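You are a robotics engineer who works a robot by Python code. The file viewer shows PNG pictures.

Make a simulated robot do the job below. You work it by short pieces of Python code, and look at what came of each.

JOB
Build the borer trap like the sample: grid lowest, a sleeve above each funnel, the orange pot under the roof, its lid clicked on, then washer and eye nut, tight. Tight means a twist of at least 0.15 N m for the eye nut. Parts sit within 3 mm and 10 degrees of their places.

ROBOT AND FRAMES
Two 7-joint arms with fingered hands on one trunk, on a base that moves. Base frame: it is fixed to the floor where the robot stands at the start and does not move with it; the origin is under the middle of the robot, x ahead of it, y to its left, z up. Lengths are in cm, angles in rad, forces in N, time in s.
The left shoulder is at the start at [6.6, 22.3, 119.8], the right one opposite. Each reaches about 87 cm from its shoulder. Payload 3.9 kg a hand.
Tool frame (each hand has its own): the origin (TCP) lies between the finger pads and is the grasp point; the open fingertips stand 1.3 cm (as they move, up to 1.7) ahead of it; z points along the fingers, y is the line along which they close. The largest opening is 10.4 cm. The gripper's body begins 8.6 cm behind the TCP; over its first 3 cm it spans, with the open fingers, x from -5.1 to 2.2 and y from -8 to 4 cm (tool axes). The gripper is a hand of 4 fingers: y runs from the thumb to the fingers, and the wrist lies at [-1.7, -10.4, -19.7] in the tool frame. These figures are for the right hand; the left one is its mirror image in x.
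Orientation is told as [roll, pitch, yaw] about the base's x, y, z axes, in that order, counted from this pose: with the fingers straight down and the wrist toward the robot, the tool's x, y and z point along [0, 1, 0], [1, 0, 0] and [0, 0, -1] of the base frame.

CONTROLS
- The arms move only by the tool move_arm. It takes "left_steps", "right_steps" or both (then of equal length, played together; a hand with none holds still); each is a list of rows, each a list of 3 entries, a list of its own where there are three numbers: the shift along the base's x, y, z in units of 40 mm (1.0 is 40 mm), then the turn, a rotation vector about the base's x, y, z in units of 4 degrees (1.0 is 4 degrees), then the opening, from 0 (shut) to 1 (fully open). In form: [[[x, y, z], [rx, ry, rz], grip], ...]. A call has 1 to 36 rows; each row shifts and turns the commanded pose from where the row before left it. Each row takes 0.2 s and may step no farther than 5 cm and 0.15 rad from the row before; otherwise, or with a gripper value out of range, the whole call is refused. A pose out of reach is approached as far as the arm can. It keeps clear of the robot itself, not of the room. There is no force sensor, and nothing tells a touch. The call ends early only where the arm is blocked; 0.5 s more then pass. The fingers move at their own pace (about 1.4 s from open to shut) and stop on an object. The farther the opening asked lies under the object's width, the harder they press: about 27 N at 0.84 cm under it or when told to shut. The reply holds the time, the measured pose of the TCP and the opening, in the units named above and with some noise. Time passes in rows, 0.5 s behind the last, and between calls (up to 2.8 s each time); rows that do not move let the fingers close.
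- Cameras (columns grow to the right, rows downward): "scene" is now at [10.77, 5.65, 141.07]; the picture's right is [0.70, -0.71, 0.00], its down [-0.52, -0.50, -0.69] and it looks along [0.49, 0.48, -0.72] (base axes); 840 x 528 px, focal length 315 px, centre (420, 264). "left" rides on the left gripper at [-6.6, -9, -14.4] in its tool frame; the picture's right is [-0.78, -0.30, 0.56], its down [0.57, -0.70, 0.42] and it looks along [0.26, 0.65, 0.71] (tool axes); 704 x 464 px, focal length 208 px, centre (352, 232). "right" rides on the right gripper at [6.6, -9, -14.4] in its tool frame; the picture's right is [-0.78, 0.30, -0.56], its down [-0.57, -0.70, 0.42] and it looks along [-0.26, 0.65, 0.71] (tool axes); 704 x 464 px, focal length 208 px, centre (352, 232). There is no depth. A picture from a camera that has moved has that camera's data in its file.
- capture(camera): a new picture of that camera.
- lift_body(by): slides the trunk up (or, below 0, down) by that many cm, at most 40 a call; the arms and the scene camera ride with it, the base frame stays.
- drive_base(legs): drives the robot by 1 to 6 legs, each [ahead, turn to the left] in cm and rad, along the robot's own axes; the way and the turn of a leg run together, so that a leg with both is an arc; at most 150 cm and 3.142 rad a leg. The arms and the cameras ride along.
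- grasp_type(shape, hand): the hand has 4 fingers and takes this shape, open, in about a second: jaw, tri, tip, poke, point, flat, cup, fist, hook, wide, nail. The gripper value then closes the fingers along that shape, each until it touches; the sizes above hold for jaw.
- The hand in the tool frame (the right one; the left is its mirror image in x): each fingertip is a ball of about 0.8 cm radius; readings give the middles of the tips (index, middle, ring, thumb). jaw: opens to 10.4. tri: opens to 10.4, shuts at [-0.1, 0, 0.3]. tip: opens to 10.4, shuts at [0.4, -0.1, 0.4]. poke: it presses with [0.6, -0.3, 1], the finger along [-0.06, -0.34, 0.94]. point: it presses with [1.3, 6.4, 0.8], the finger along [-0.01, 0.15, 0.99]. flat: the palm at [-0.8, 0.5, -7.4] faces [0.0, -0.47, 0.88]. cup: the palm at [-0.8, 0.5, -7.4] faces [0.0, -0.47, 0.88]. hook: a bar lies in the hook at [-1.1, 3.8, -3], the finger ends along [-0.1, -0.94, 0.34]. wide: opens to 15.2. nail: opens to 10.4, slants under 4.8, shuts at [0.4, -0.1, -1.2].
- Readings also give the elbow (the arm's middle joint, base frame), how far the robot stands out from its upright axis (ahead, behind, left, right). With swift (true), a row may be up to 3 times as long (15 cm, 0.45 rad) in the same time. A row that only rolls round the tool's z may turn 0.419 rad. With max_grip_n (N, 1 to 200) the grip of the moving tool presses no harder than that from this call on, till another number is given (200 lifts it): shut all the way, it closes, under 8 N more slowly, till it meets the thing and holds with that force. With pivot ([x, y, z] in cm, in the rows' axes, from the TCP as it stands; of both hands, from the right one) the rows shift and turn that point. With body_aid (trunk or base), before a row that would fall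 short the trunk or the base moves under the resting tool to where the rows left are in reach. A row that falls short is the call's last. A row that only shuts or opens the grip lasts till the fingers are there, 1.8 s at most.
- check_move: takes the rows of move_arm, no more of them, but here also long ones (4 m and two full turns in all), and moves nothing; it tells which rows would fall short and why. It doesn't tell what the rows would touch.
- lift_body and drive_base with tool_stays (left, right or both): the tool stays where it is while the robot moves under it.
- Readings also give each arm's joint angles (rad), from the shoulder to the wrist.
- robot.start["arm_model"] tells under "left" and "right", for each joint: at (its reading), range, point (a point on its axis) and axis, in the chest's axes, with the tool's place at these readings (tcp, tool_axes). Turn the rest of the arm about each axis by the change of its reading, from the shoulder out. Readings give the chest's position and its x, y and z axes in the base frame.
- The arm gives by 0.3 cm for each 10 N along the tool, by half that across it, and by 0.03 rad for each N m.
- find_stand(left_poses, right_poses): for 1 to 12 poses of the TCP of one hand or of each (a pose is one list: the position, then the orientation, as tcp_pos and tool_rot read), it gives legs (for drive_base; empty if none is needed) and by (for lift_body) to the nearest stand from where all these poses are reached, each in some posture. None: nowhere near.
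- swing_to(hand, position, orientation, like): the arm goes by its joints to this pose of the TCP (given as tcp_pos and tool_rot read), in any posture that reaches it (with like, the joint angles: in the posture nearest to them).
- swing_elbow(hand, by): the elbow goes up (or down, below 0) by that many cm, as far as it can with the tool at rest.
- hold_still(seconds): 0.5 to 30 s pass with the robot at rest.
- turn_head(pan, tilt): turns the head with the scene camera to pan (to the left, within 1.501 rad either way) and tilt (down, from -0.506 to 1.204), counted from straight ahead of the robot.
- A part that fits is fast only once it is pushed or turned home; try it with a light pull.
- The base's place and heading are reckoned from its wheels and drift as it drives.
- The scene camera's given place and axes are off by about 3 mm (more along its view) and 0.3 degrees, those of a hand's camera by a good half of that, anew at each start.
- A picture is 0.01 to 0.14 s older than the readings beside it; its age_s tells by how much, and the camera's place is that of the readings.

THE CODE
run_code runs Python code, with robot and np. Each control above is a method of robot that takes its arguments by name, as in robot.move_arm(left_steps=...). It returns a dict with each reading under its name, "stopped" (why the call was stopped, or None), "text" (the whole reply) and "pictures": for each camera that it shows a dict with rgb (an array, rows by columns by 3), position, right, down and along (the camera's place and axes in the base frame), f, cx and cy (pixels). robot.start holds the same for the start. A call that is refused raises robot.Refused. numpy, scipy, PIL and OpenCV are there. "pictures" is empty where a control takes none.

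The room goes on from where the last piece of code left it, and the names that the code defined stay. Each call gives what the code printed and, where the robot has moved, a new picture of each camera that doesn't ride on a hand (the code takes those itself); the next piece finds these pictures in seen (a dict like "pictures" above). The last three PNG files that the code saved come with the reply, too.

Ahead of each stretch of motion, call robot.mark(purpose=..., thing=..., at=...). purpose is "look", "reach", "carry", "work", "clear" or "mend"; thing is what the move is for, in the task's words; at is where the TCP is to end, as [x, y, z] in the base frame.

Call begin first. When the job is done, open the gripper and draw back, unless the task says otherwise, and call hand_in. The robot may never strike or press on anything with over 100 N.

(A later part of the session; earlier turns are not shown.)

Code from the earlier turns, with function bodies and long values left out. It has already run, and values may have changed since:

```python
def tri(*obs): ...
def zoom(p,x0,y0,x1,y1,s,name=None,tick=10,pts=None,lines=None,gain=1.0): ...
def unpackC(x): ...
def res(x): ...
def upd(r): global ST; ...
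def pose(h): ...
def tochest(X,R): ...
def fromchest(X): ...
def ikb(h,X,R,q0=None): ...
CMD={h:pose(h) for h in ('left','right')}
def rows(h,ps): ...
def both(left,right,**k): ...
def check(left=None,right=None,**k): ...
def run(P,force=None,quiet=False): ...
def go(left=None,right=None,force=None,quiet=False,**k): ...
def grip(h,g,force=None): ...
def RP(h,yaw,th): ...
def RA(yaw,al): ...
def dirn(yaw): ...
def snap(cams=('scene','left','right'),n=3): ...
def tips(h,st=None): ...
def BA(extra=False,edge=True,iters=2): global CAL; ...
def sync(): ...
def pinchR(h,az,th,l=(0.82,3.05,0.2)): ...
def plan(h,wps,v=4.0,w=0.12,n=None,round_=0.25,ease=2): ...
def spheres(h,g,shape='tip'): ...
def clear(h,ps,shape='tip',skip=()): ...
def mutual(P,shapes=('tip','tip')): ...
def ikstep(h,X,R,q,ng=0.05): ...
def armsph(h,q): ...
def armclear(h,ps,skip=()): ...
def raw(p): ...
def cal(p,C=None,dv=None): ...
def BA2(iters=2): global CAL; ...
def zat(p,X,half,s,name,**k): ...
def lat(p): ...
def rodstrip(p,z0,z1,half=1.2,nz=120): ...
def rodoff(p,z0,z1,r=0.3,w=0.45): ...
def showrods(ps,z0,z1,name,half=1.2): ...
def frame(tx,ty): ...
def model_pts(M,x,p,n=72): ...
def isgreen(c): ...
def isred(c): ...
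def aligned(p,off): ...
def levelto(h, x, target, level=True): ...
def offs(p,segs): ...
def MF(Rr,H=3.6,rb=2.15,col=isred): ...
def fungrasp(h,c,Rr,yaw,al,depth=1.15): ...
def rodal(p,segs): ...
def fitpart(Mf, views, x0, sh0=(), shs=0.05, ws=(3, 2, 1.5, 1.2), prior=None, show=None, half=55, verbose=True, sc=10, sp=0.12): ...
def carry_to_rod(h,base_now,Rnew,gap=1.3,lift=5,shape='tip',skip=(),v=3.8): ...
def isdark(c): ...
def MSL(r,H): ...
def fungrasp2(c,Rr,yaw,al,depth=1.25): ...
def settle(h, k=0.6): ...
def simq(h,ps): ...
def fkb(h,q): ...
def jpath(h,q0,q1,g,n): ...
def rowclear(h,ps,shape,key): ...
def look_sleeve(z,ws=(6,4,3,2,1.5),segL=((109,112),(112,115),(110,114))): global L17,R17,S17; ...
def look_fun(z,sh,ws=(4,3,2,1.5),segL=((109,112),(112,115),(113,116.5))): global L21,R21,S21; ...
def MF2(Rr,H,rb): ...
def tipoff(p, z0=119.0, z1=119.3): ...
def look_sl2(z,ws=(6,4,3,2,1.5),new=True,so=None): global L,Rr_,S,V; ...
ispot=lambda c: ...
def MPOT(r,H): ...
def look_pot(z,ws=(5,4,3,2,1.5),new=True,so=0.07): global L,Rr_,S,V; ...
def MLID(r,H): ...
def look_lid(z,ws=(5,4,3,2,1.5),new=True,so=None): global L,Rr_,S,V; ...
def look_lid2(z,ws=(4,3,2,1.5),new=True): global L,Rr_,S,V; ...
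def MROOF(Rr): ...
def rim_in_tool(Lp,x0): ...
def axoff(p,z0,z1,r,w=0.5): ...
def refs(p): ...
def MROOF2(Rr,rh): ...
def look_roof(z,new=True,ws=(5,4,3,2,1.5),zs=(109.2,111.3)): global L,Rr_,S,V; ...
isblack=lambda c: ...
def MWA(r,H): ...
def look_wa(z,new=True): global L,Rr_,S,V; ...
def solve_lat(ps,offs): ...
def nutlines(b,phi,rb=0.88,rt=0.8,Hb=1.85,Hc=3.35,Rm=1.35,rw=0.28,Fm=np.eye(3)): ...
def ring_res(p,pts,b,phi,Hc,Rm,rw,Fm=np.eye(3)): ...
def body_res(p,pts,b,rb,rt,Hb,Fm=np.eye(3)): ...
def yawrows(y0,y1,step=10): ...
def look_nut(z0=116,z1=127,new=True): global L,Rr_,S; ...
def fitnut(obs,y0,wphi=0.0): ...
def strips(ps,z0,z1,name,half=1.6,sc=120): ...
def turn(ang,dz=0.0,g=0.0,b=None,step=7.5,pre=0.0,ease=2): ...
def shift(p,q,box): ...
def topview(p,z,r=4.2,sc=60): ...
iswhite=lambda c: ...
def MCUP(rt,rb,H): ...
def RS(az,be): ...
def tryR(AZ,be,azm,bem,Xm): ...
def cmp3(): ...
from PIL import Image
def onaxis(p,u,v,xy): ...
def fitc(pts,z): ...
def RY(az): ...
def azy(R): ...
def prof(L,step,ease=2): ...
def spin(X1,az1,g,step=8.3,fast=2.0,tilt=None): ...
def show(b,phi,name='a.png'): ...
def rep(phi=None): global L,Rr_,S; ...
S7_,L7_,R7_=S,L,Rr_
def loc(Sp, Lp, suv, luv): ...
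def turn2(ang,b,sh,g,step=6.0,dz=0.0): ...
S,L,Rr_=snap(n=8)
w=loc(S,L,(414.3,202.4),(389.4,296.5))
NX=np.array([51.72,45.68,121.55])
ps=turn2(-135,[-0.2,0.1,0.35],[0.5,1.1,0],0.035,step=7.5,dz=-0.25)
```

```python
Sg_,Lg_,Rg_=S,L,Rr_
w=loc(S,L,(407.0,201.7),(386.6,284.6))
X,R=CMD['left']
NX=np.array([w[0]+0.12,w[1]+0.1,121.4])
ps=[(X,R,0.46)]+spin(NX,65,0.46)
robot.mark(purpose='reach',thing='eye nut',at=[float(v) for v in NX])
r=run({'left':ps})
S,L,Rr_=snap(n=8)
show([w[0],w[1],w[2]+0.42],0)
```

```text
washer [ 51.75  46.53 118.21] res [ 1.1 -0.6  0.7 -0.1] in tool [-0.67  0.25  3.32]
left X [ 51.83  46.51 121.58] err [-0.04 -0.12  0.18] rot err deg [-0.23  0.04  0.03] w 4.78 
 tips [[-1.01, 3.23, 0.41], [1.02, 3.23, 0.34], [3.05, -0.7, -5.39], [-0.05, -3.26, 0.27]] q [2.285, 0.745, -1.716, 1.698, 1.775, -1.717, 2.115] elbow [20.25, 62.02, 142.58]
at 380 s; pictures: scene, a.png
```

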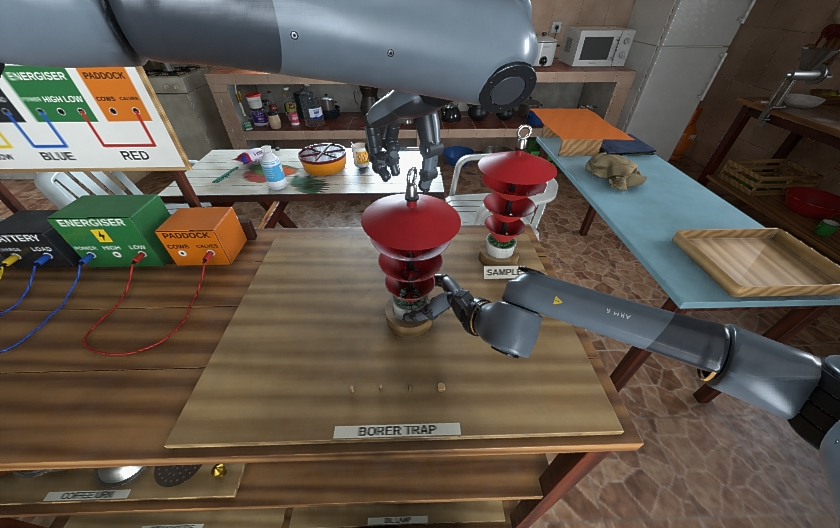

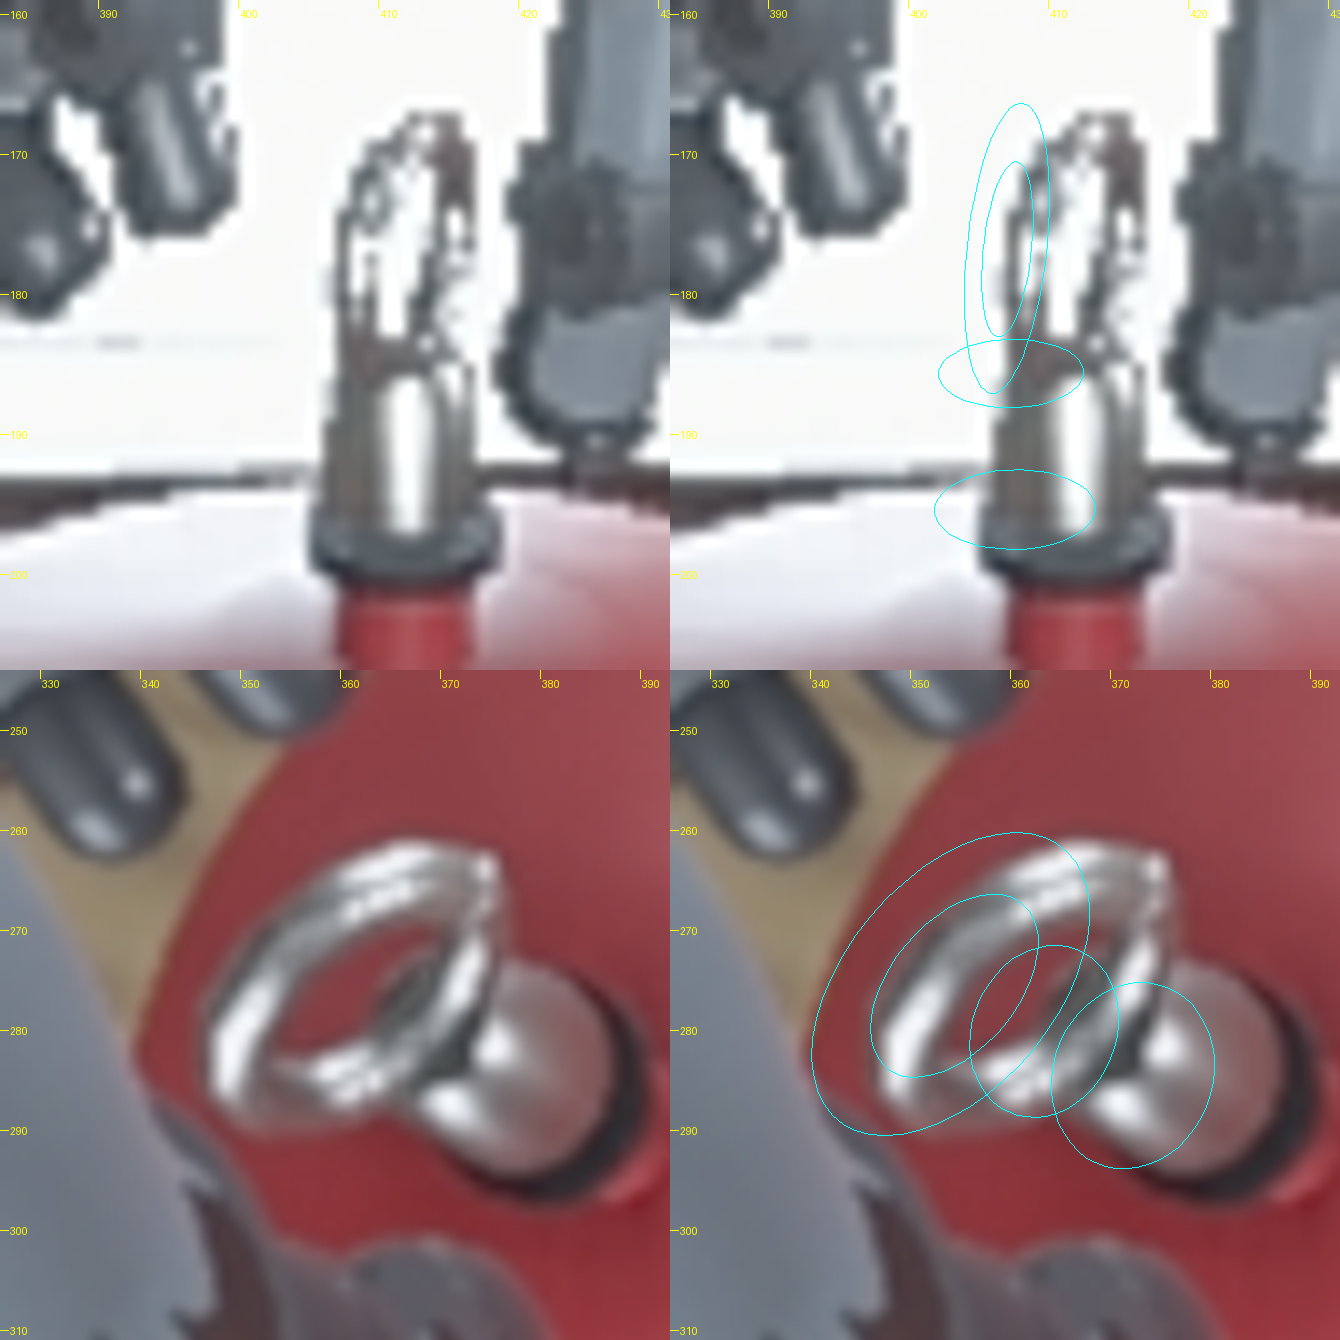

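```python
Sh_,Lh_,Rh_=S,L,Rr_
w=loc(S,L,(412.0,201.2),(390.0,290.0))
rc=tri((S,411.8,176.3),(L,361.2,275.7));print(rc)
X,R=CMD['left'];Xa,Ra__=pose('left')
d=(rc[0]+w)/2-(Xa+Ra__@np.array([-0.25,0.05,0]));d[2]=-0.05;print(d)
robot.mark(purpose='reach',thing='eye nut',at=[float(v) for v in X+d])
r=run({'left':[(X+d*0.5,R,0.46),(X+d,R,0.46),(X+d,R,0.035)]})
rep()
```

```text
washer [ 52.16  46.04 118.15] res [-0.3 -0.2  0.2  0.1] in tool [-0.49 -0.27  3.43]
(array([ 52.11,  45.95, 121.63]), [array([-0.1, -0.1]), array([0.2, 0.2])])
[ 0.05 -0.45 -0.05]
left X [ 52.03  46.13 121.54] err [ 0.11 -0.05  0.19] rot err deg [-0.15 -0.06 -0.08] w 0.4 
 tips [[-0.7, 0.61, 0.23], [1.07, 0.49, 0.28], [2.99, -0.67, -5.84], [-0.12, -0.69, 0.12]] q [2.281, 0.73, -1.71, 1.688, 1.775, -1.717, 2.117] elbow [20.3, 61.9, 142.33]
az 65.0 right [52.4  46.4  94.14] [-0.06 -0.06 -0.1 ] [[1.06, 4.23, 0.37], [-1.1, 4.82, 0.31], [-3.03, -0.4, -6.44], [0.0, -3.71, 0.27]]
at 383 s; pictures: scene, a.png
```

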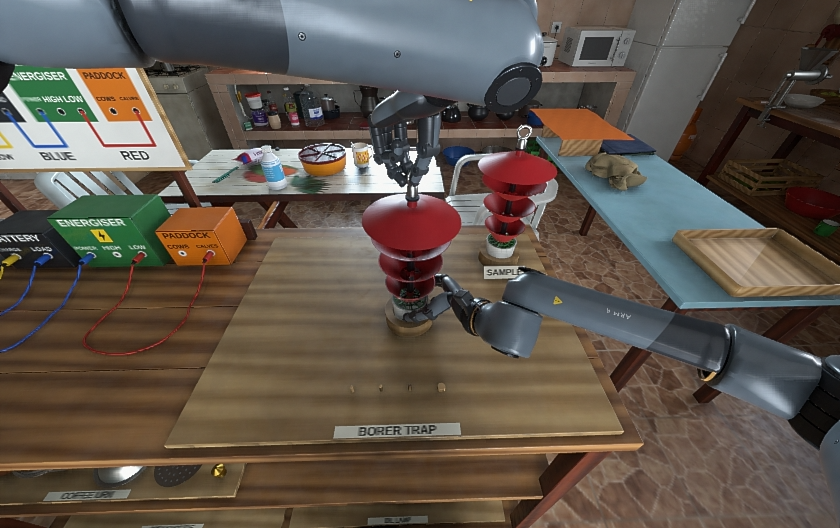

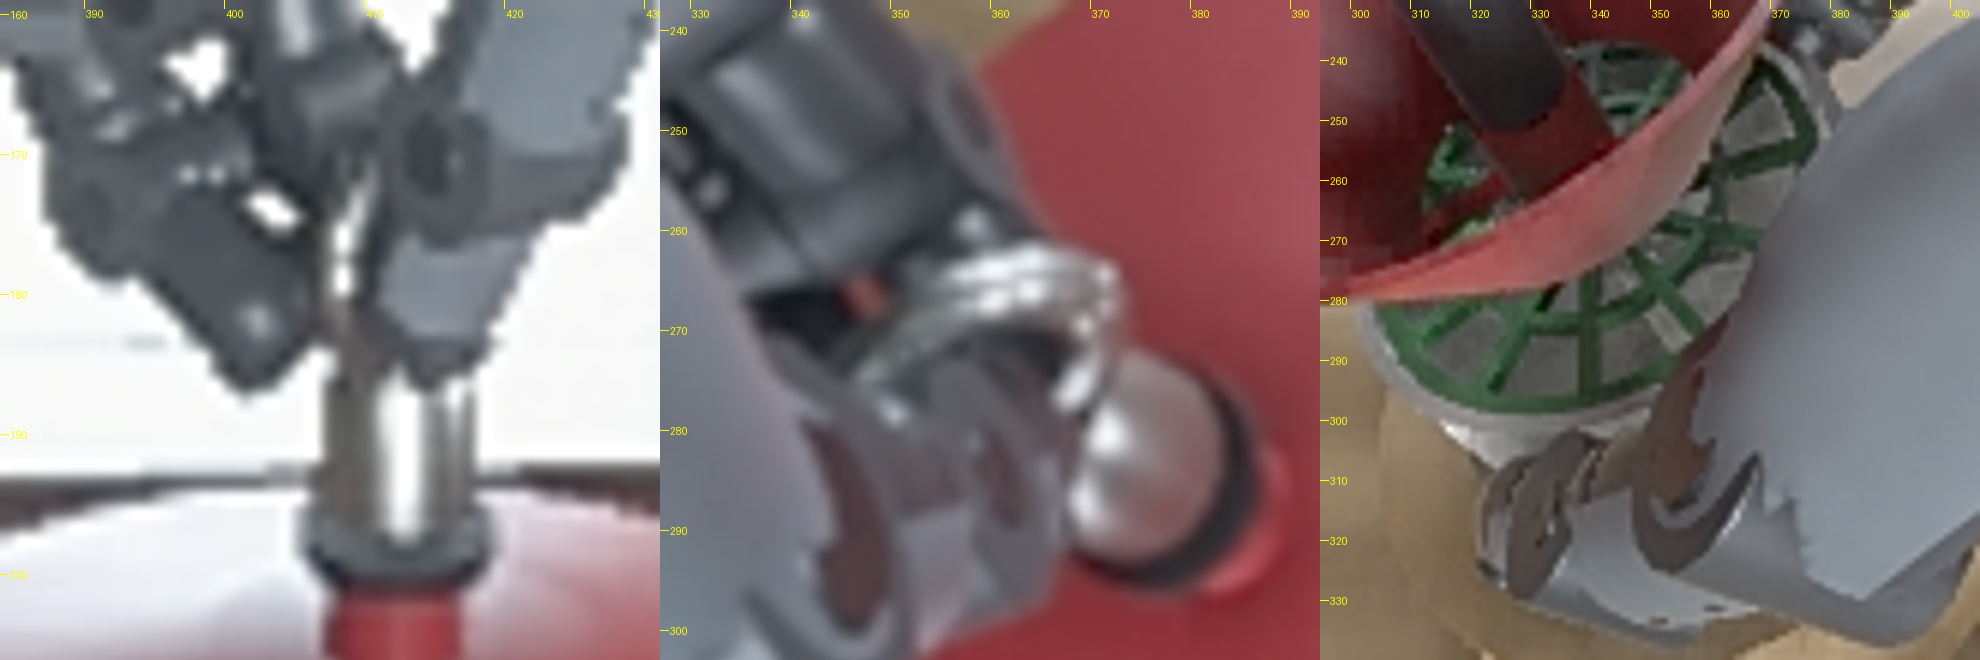

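```python
Si_,Li_,Ri_=S,L,Rr_
ps=turn2(-95,[-0.35,0.12,0.35],[0.15,0.65,0],0.035,step=7.5,dz=-0.12)
Xr,Rr0=CMD['right'];n=len(ps)
pr=[(Xr+np.array([0.03,0.15,-0.1])*min(1,(k+1)/(0.6*n)),Rr0,0.0) for k in range(n)]
robot.mark(purpose='work',thing='eye nut',at=[float(v) for v in ps[-1][0]])
r=run({'left':ps,'right':pr})
rep()
```

```text
left X [ 52.37  47.01 121.49] err [-0.14 -0.15  0.26] rot err deg [-0.07  0.11 -0.02] w 0.38 
 tips [[-0.65, 0.67, 0.4], [1.07, 0.59, 0.41], [3.04, -0.75, -5.53], [0.03, -1.18, 0.15]] q [1.977, 1.159, -1.454, 1.876, 1.871, -1.009, 0.394] elbow [15.65, 73.82, 136.71]
right X [52.44 46.48 94.1 ] err [0.1  0.09 0.2 ] rot err deg [-0.16 -0.19 -0.33] w 6.52 
 tips [[1.04, 4.06, 0.47], [-1.1, 4.82, 0.31], [-3.03, -0.4, -6.44], [-0.02, -3.79, 0.32]] q [0.826, 1.021, -1.047, 1.904, -2.672, 0.431, -1.084] elbow [35.39, -4.49, 111.21]
az -30.000000000000004 right [52.44 46.48 94.1 ] [-0.16 -0.19 -0.33] [[1.04, 4.06, 0.47], [-1.1, 4.82, 0.31], [-3.03, -0.4, -6.44], [-0.02, -3.79, 0.32]]
at 387 s; pictures: scene, a.png
```

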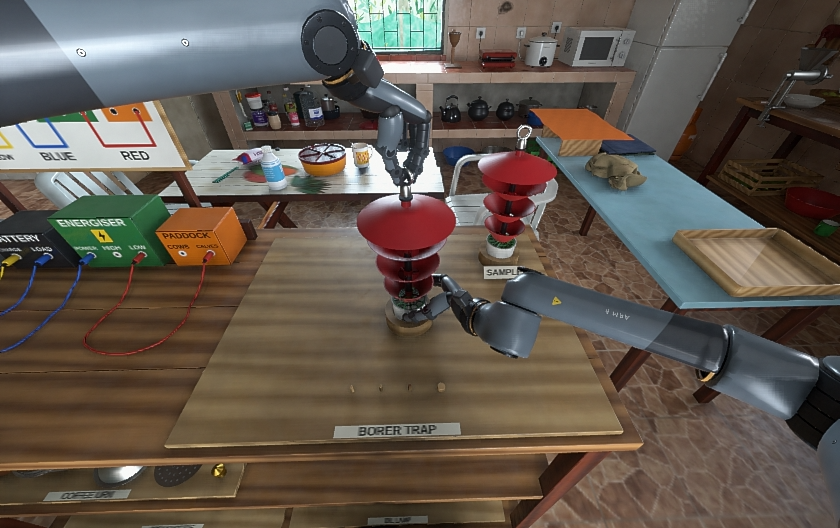

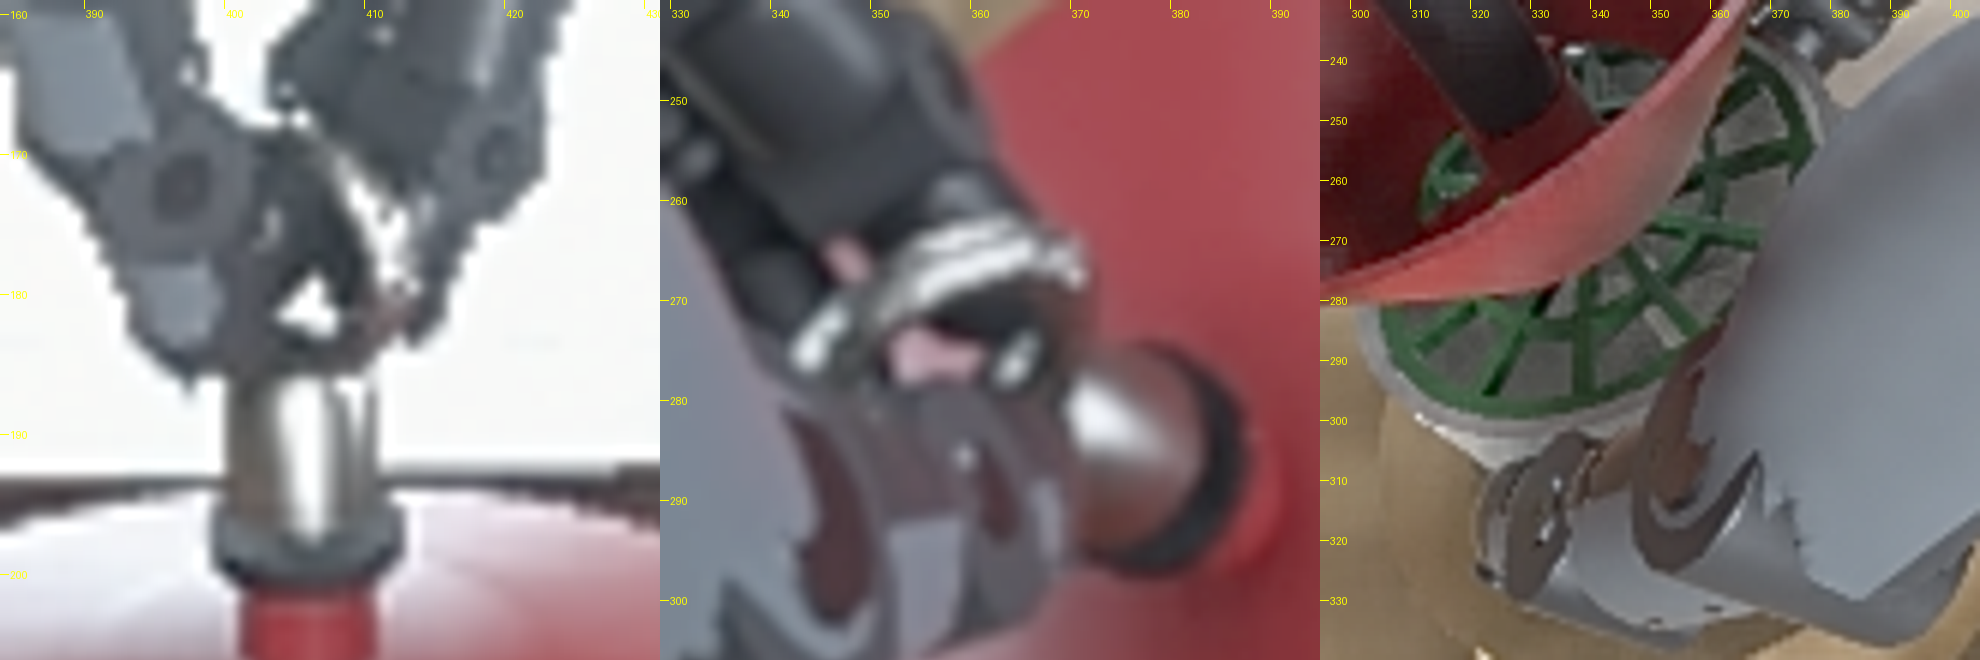

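```python
Sj_,Lj_,Rj_=S,L,Rr_
ps=turn2(-92,[-0.3,0.0,0.35],[0.1,0.0,0],0.035,step=7.5,dz=0.03)
robot.mark(purpose='work',thing='eye nut',at=[float(v) for v in ps[-1][0]])
r=run({'left':ps})
rep()
```

```text
left X [ 52.8   46.66 121.39] err [ 0.08 -0.08  0.13] rot err deg [-0.05  0.24  0.02] w 0.36 
 tips [[-0.65, 0.67, 0.4], [1.07, 0.59, 0.41], [3.04, -0.75, -5.53], [-0.01, -1.14, 0.29]] q [1.792, 0.592, -1.054, 0.92, 2.34, -1.925, -1.377] elbow [26.61, 62.86, 131.54]
az -122.0 right [52.5  46.37 94.09] [-0.18 -0.08 -0.21] [[1.04, 4.24, 0.43], [-1.08, 4.7, 0.43], [-3.03, -0.4, -6.44], [-0.02, -3.79, 0.32]]
at 390 s; pictures: scene, a.png
```

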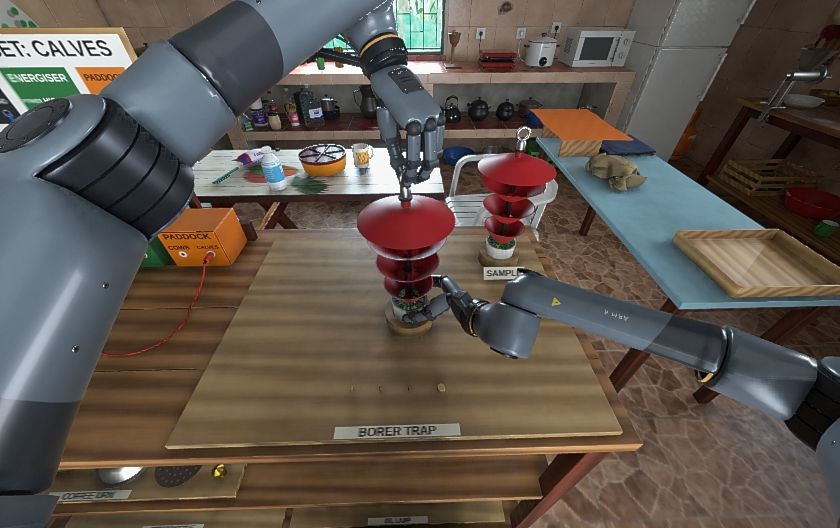

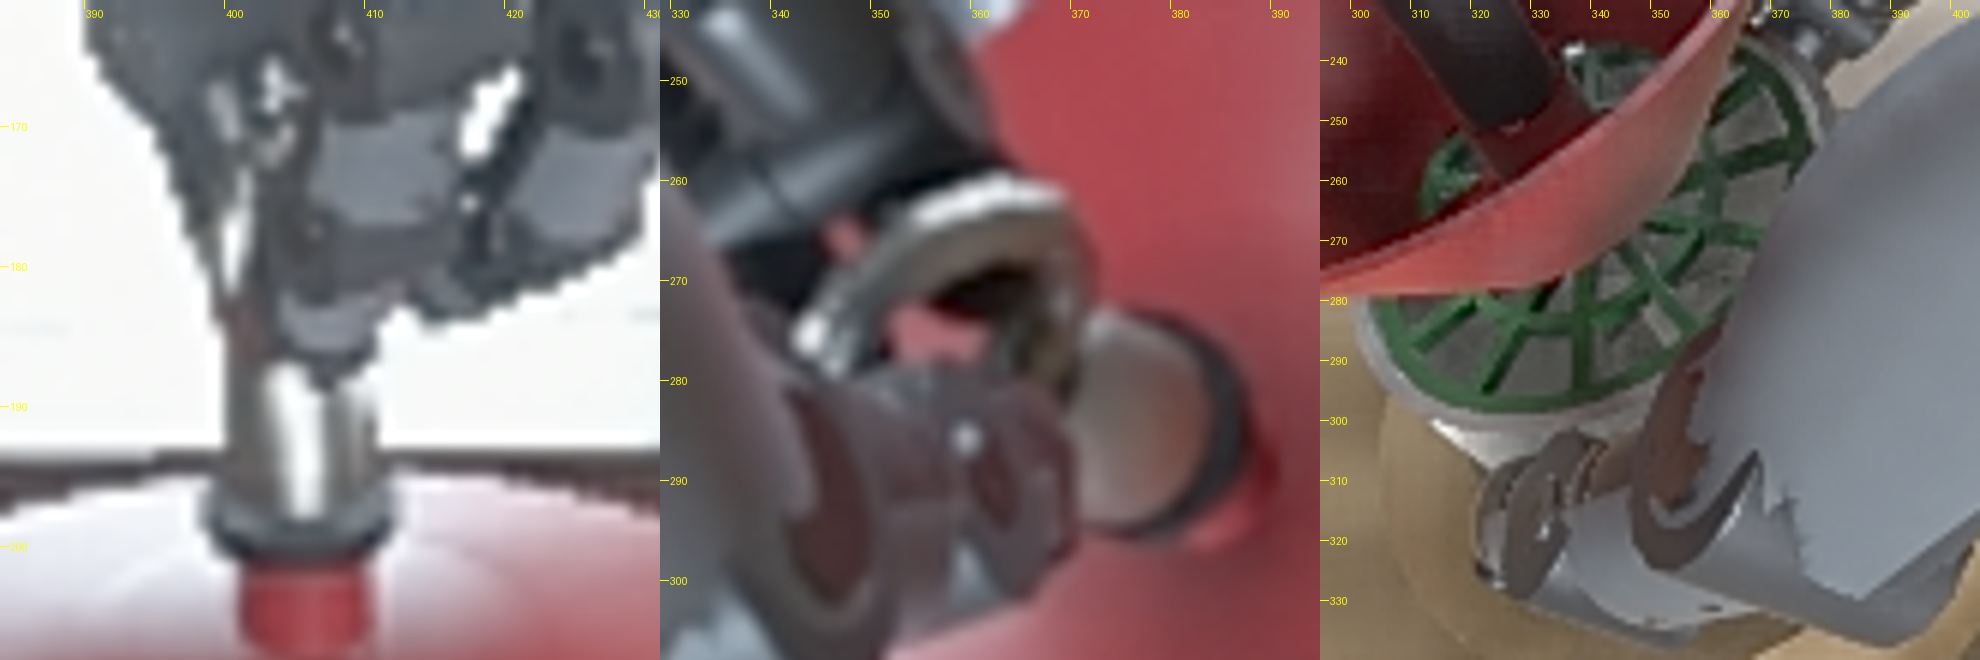

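```python
Sk_,Lk_,Rk_=S,L,Rr_
w=loc(S,L,(405.6,201.3),(386.6,288.3))
X,R=CMD['left']
NX=np.array([52.35,46.75,121.3])
ps=[(X,R,0.46)]+spin(NX,62,0.46)
robot.mark(purpose='reach',thing='eye nut',at=[float(v) for v in NX])
r=run({'left':ps})
S,L,Rr_=snap(n=8)
show([52.3,46.7,118.4],-12)
```

```text
washer [ 52.19  46.9  118.31] res [ 0.7 -0.4  0.5 -0. ] in tool [-0.63  0.11  3.08]
left X [ 52.18  46.76 121.43] err [-0.17  0.01  0.13] rot err deg [-0.26 -0.25 -0.18] w 4.65 
 tips [[-1.0, 3.18, 0.44], [1.08, 3.17, 0.48], [3.03, -0.61, -5.4], [0.03, -3.32, 0.29]] q [2.286, 0.759, -1.731, 1.717, 1.754, -1.669, 2.072] elbow [19.89, 62.38, 142.72]
at 397 s; pictures: scene, a.png
```

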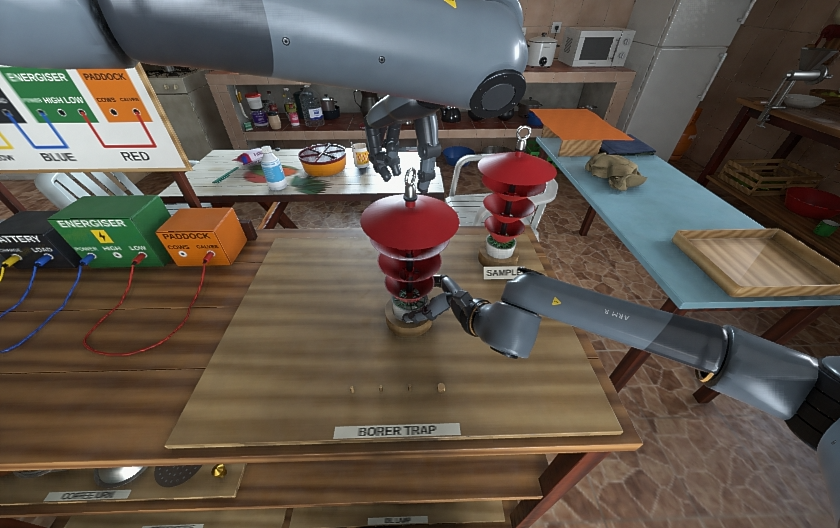

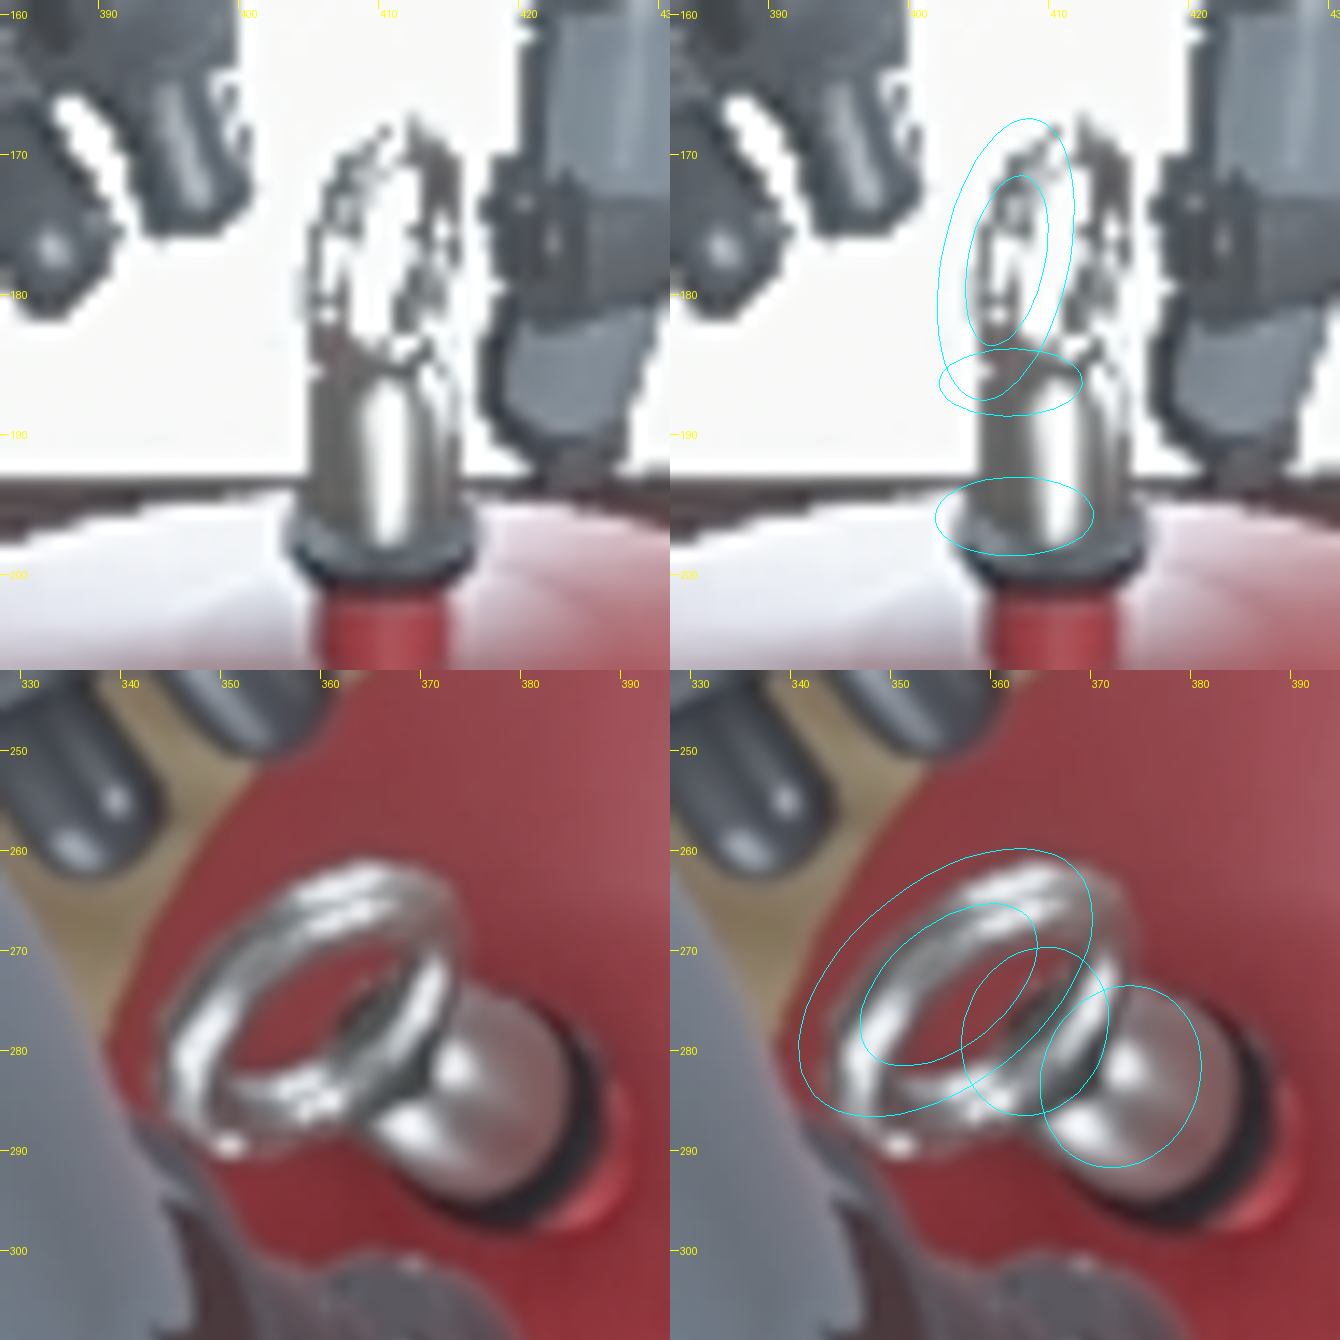

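```python
Sl_,Ll_,Rl_=S,L,Rr_
w=loc(S,L,(410.2,201.4),(387.0,290.0))
rc=tri((S,410.2,177.0),(L,358.8,275.7));print(rc)
X,R=CMD['left'];Xa,Ra__=pose('left')
d=(rc[0]+w)/2-(Xa+Ra__@np.array([-0.25,0.05,0]));d[2]=0.0;print(d)
robot.mark(purpose='reach',thing='eye nut',at=[float(v) for v in X+d])
r=run({'left':[(X+d*0.5,R,0.46),(X+d,R,0.46),(X+d,R,0.035)]})
ps=turn2(-90,[-0.3,0.05,0.35],[0.05,0.3,0],0.035,step=7.5,dz=-0.03)
robot.mark(purpose='work',thing='eye nut',at=[float(v) for v in ps[-1][0]])
r=run({'left':ps})
rep()
```

```text
washer [ 52.35  46.31 118.1 ] res [ 0.1  0.  -0.  -0. ] in tool [-0.34 -0.31  3.34]
(array([ 52.32,  46.23, 121.55]), [array([-0., -0.]), array([0., 0.])])
[-0.09 -0.42  0.  ]
left X [ 52.22  46.35 121.4 ] err [-0.04  0.02  0.1 ] rot err deg [-0.26 -0.25 -0.29] w 0.64 
 tips [[-0.7, 0.66, 0.28], [1.07, 0.8, 0.18], [3.06, -0.64, -5.73], [-0.1, -0.61, 0.05]] q [2.286, 0.75, -1.728, 1.714, 1.756, -1.672, 2.075] elbow [20.11, 62.24, 142.87]
left X [ 52.7   46.64 121.48] err [ 0.01 -0.18  0.21] rot err deg [ 0.15 -0.08 -0.02] w 0.34 
 tips [[-0.69, 0.97, 0.43], [1.11, 0.95, 0.34], [3.01, -0.62, -5.76], [-0.14, -0.94, 0.35]] q [2.0, 1.148, -1.475, 1.878, 1.85, -1.007, 0.447] elbow [15.75, 73.43, 137.17]
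az -28.0 right [52.49 46.37 94.08] [-0.13 -0.01 -0.21] [[1.04, 4.24, 0.43], [-1.12, 4.65, 0.46], [-3.03, -0.4, -6.44], [-0.02, -3.79, 0.32]]
at 403 s; pictures: scene, a.png
```

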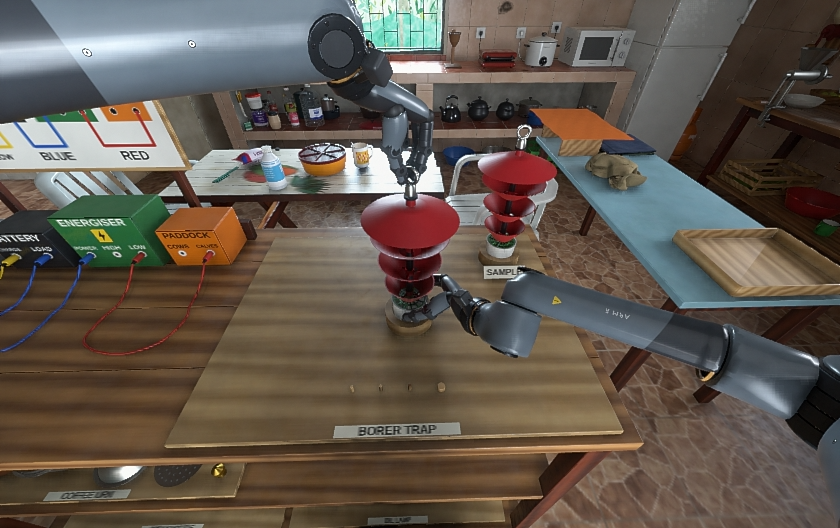

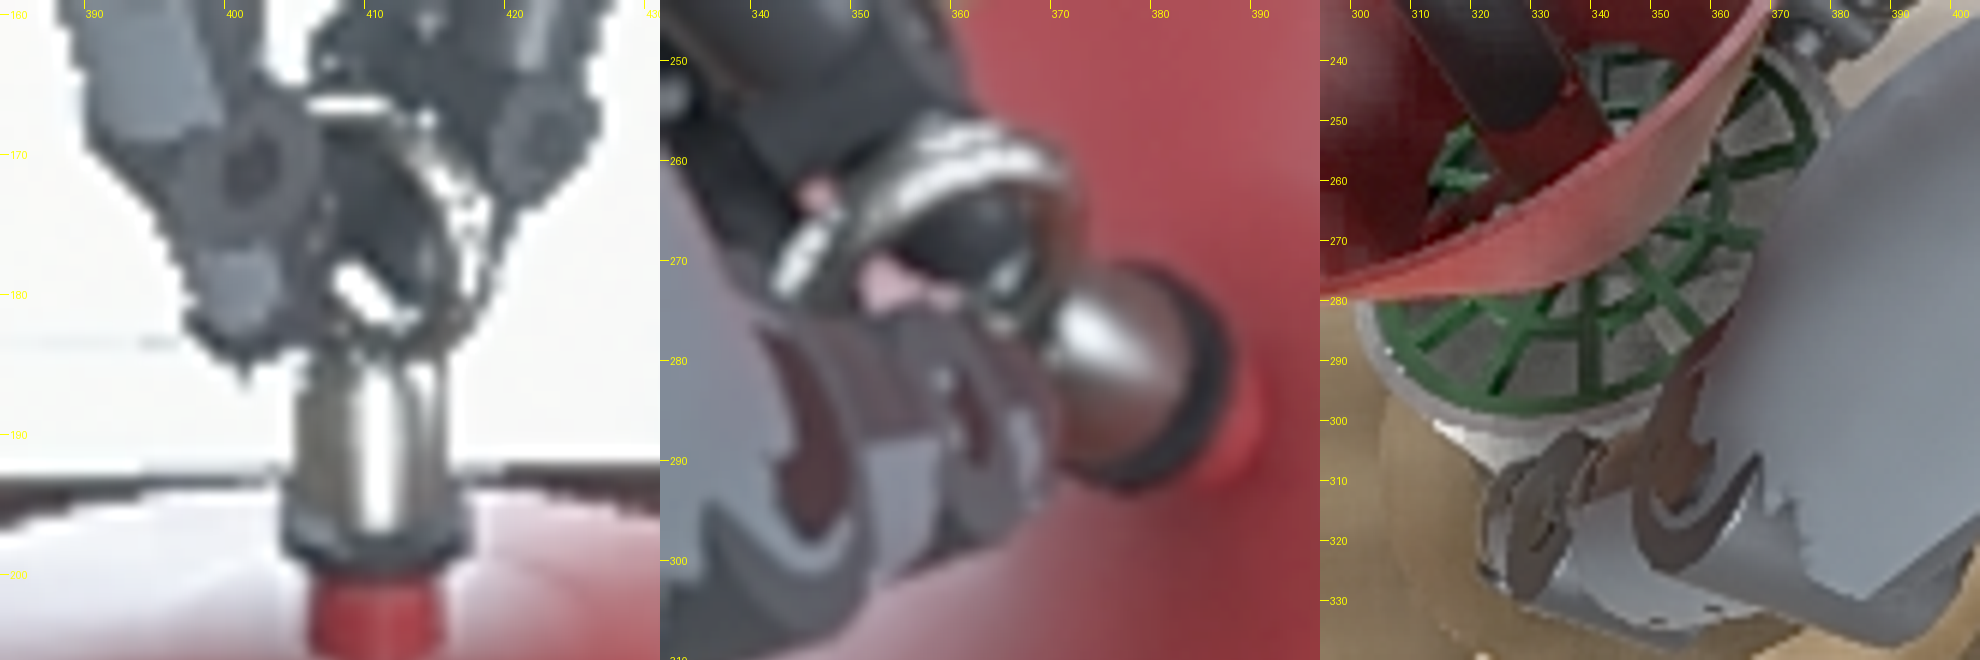

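```python
Sm_,Lm_,Rm_=S,L,Rr_
w=loc(S,L,(410.8,200.2),(386.6,283.6))
ps=turn2(-47,[-0.6,0.3,0.35],[-0.25,0.35,0],0.035,step=6.5,dz=0.0)
robot.mark(purpose='work',thing='eye nut',at=[float(v) for v in ps[-1][0]])
r=run({'left':ps})
rep()
```

```text
washer [ 52.67  46.13 118.  ] res [ 1.1 -0.2 -0.2  0.7] in tool [-0.48  0.21  3.48]
left X [ 52.9   47.02 121.49] err [-0.03  0.07  0.22] rot err deg [-0.13  0.26  0.06] w 0.35 
 tips [[-0.78, 0.87, 0.4], [1.11, 0.95, 0.34], [2.91, -0.61, -5.53], [0.0, -1.02, 0.3]] q [1.789, 0.962, -1.194, 1.461, 2.281, -1.326, -0.616] elbow [20.69, 71.66, 132.66]
az -75.0 right [52.49 46.38 94.06] [-0.15 -0.3  -0.1 ] [[1.04, 4.24, 0.43], [-1.12, 4.65, 0.46], [-3.03, -0.4, -6.44], [-0.02, -3.79, 0.32]]
at 407 s; pictures: scene, a.png
```

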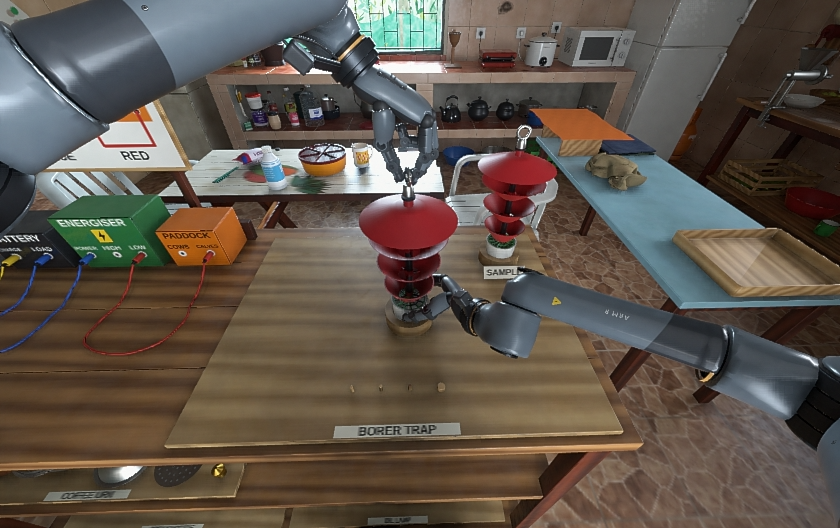

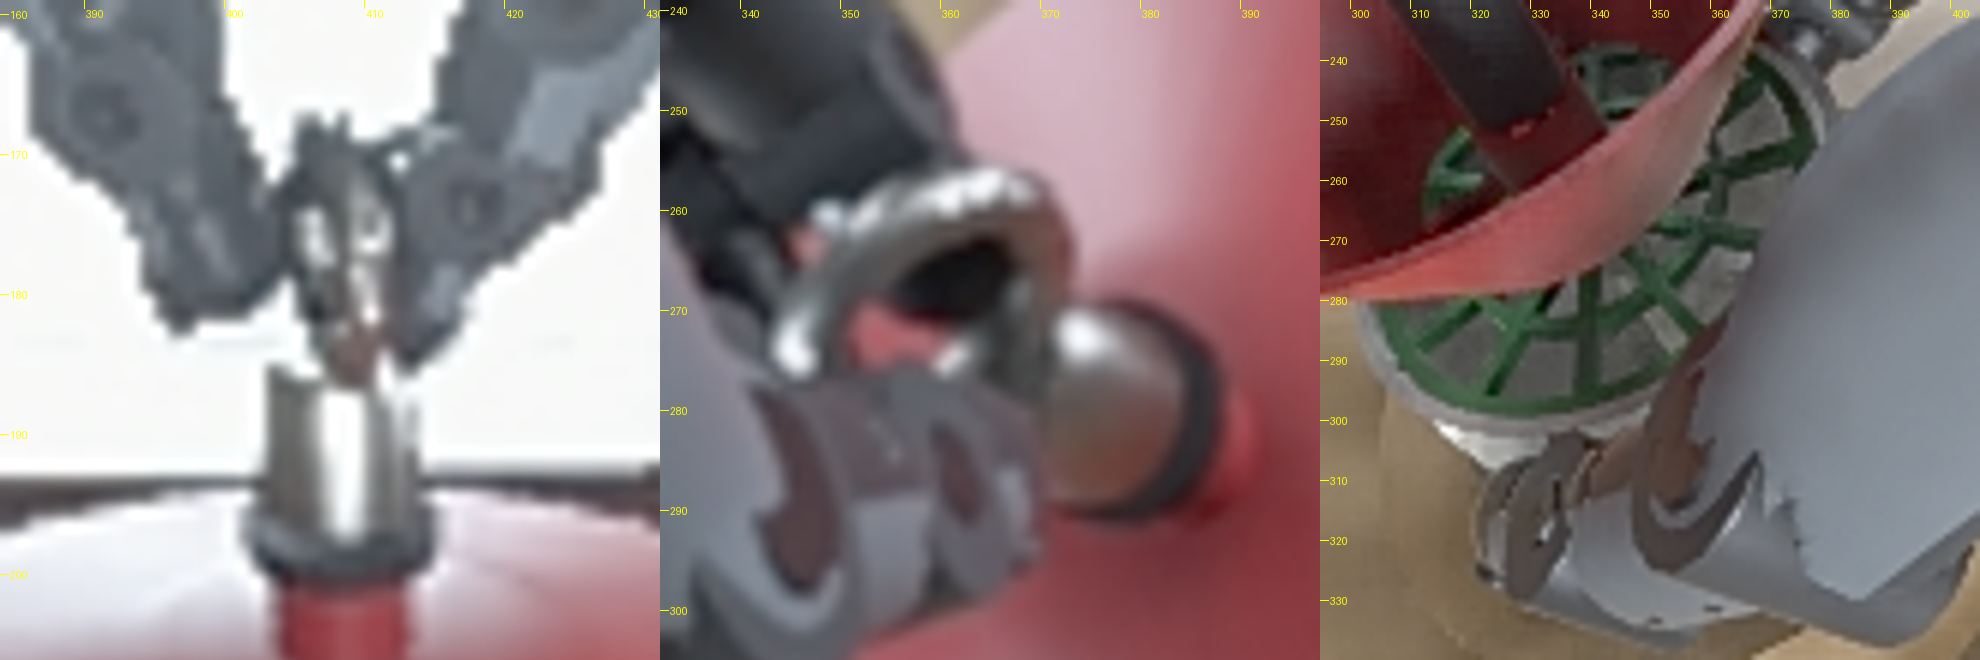

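```python
Sn_,Ln_,Rn_=S,L,Rr_
ps=turn2(-47,[-0.6,0.3,0.35],[0,0.1,0],0.035,step=6.5,dz=0.0)
robot.mark(purpose='work',thing='eye nut',at=[float(v) for v in ps[-1][0]])
r=run({'left':ps})
rep()
```

```text
left X [ 53.03  46.51 121.44] err [-0.06 -0.03  0.17] rot err deg [-0.07  0.32 -0.27] w 0.36 
 tips [[-0.78, 0.87, 0.4], [1.11, 0.95, 0.34], [2.91, -0.61, -5.53], [-0.06, -1.06, 0.31]] q [1.812, 0.56, -1.063, 0.862, 2.339, -1.944, -1.396] elbow [26.92, 62.39, 131.42]
az -122.0 right [52.51 46.39 94.07] [-0.1  -0.24 -0.21] [[1.04, 4.24, 0.43], [-1.12, 4.65, 0.46], [-3.03, -0.4, -6.44], [-0.02, -3.79, 0.32]]
at 409 s; pictures: scene, a.png
```

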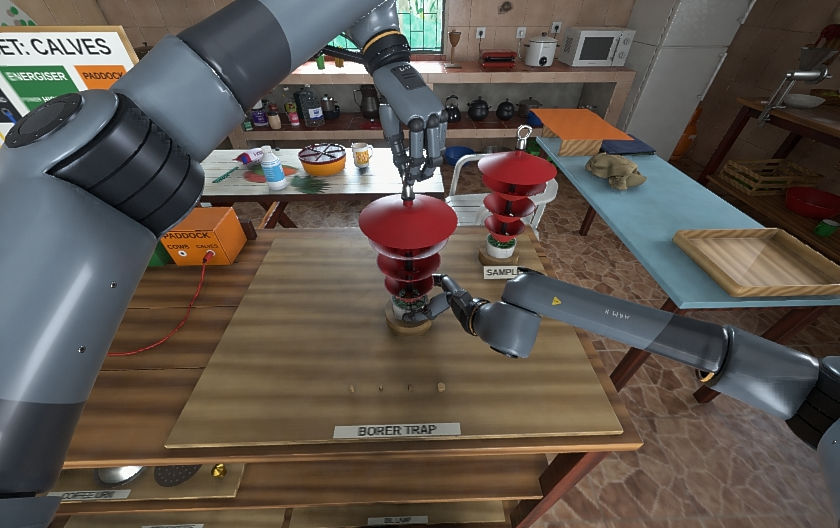

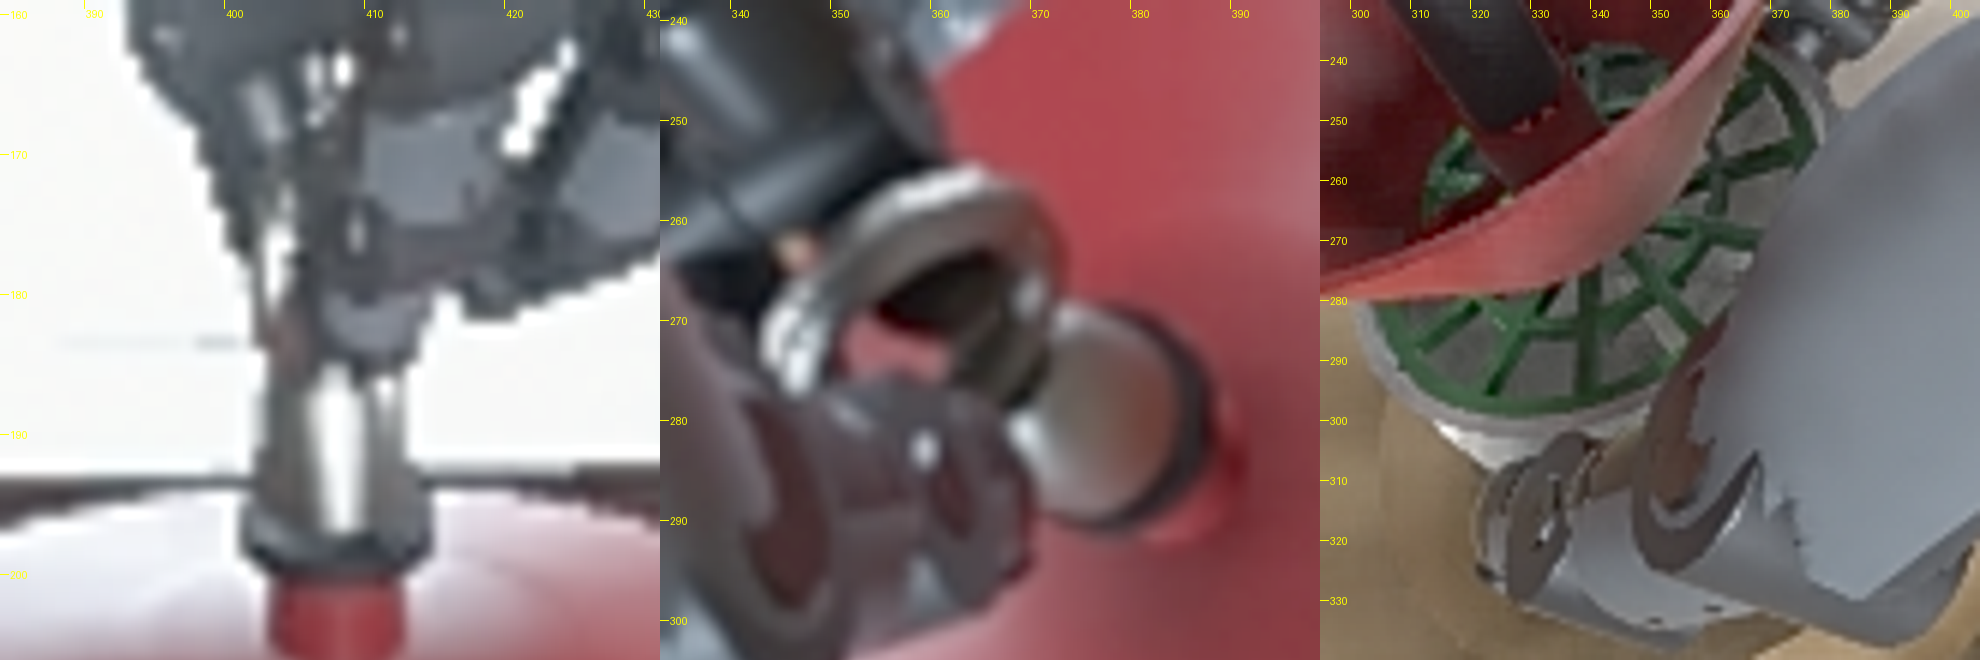

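```python
So_,Lo_,Ro_=S,L,Rr_
X,R=CMD['left']
NX=np.array([52.38,46.48,121.25])
ps=[(X,R,0.46)]+spin(NX,64,0.46)
robot.mark(purpose='reach',thing='eye nut',at=[float(v) for v in NX])
r=run({'left':ps})
S,L,Rr_=snap(n=8)
show([52.33,46.3,118.4],-5)
Image.fromarray(np.vstack([np.hstack([np.array(zoom(p,362,264,397,302,12,None,gain=1.6,tick=5)) for p in (L7_,Lh_,Ll_,L)]),np.hstack([np.array(zoom(p,393,165,428,210,12,None,gain=1.3,tick=5)) for p in (S7_,Sh_,Sl_,S)])])).save('b.png')
```

```text
left X [ 52.43  46.51 121.46] err [0.05 0.03 0.21] rot err deg [-0.1   0.05 -0.  ] w 4.66 
 tips [[-1.0, 3.21, 0.39], [1.08, 3.12, 0.41], [2.97, -0.66, -5.46], [0.02, -3.27, 0.31]] q [2.313, 0.728, -1.761, 1.684, 1.791, -1.67, 2.091] elbow [20.07, 61.32, 143.34]
at 416 s; pictures: scene, a.png, b.png
```

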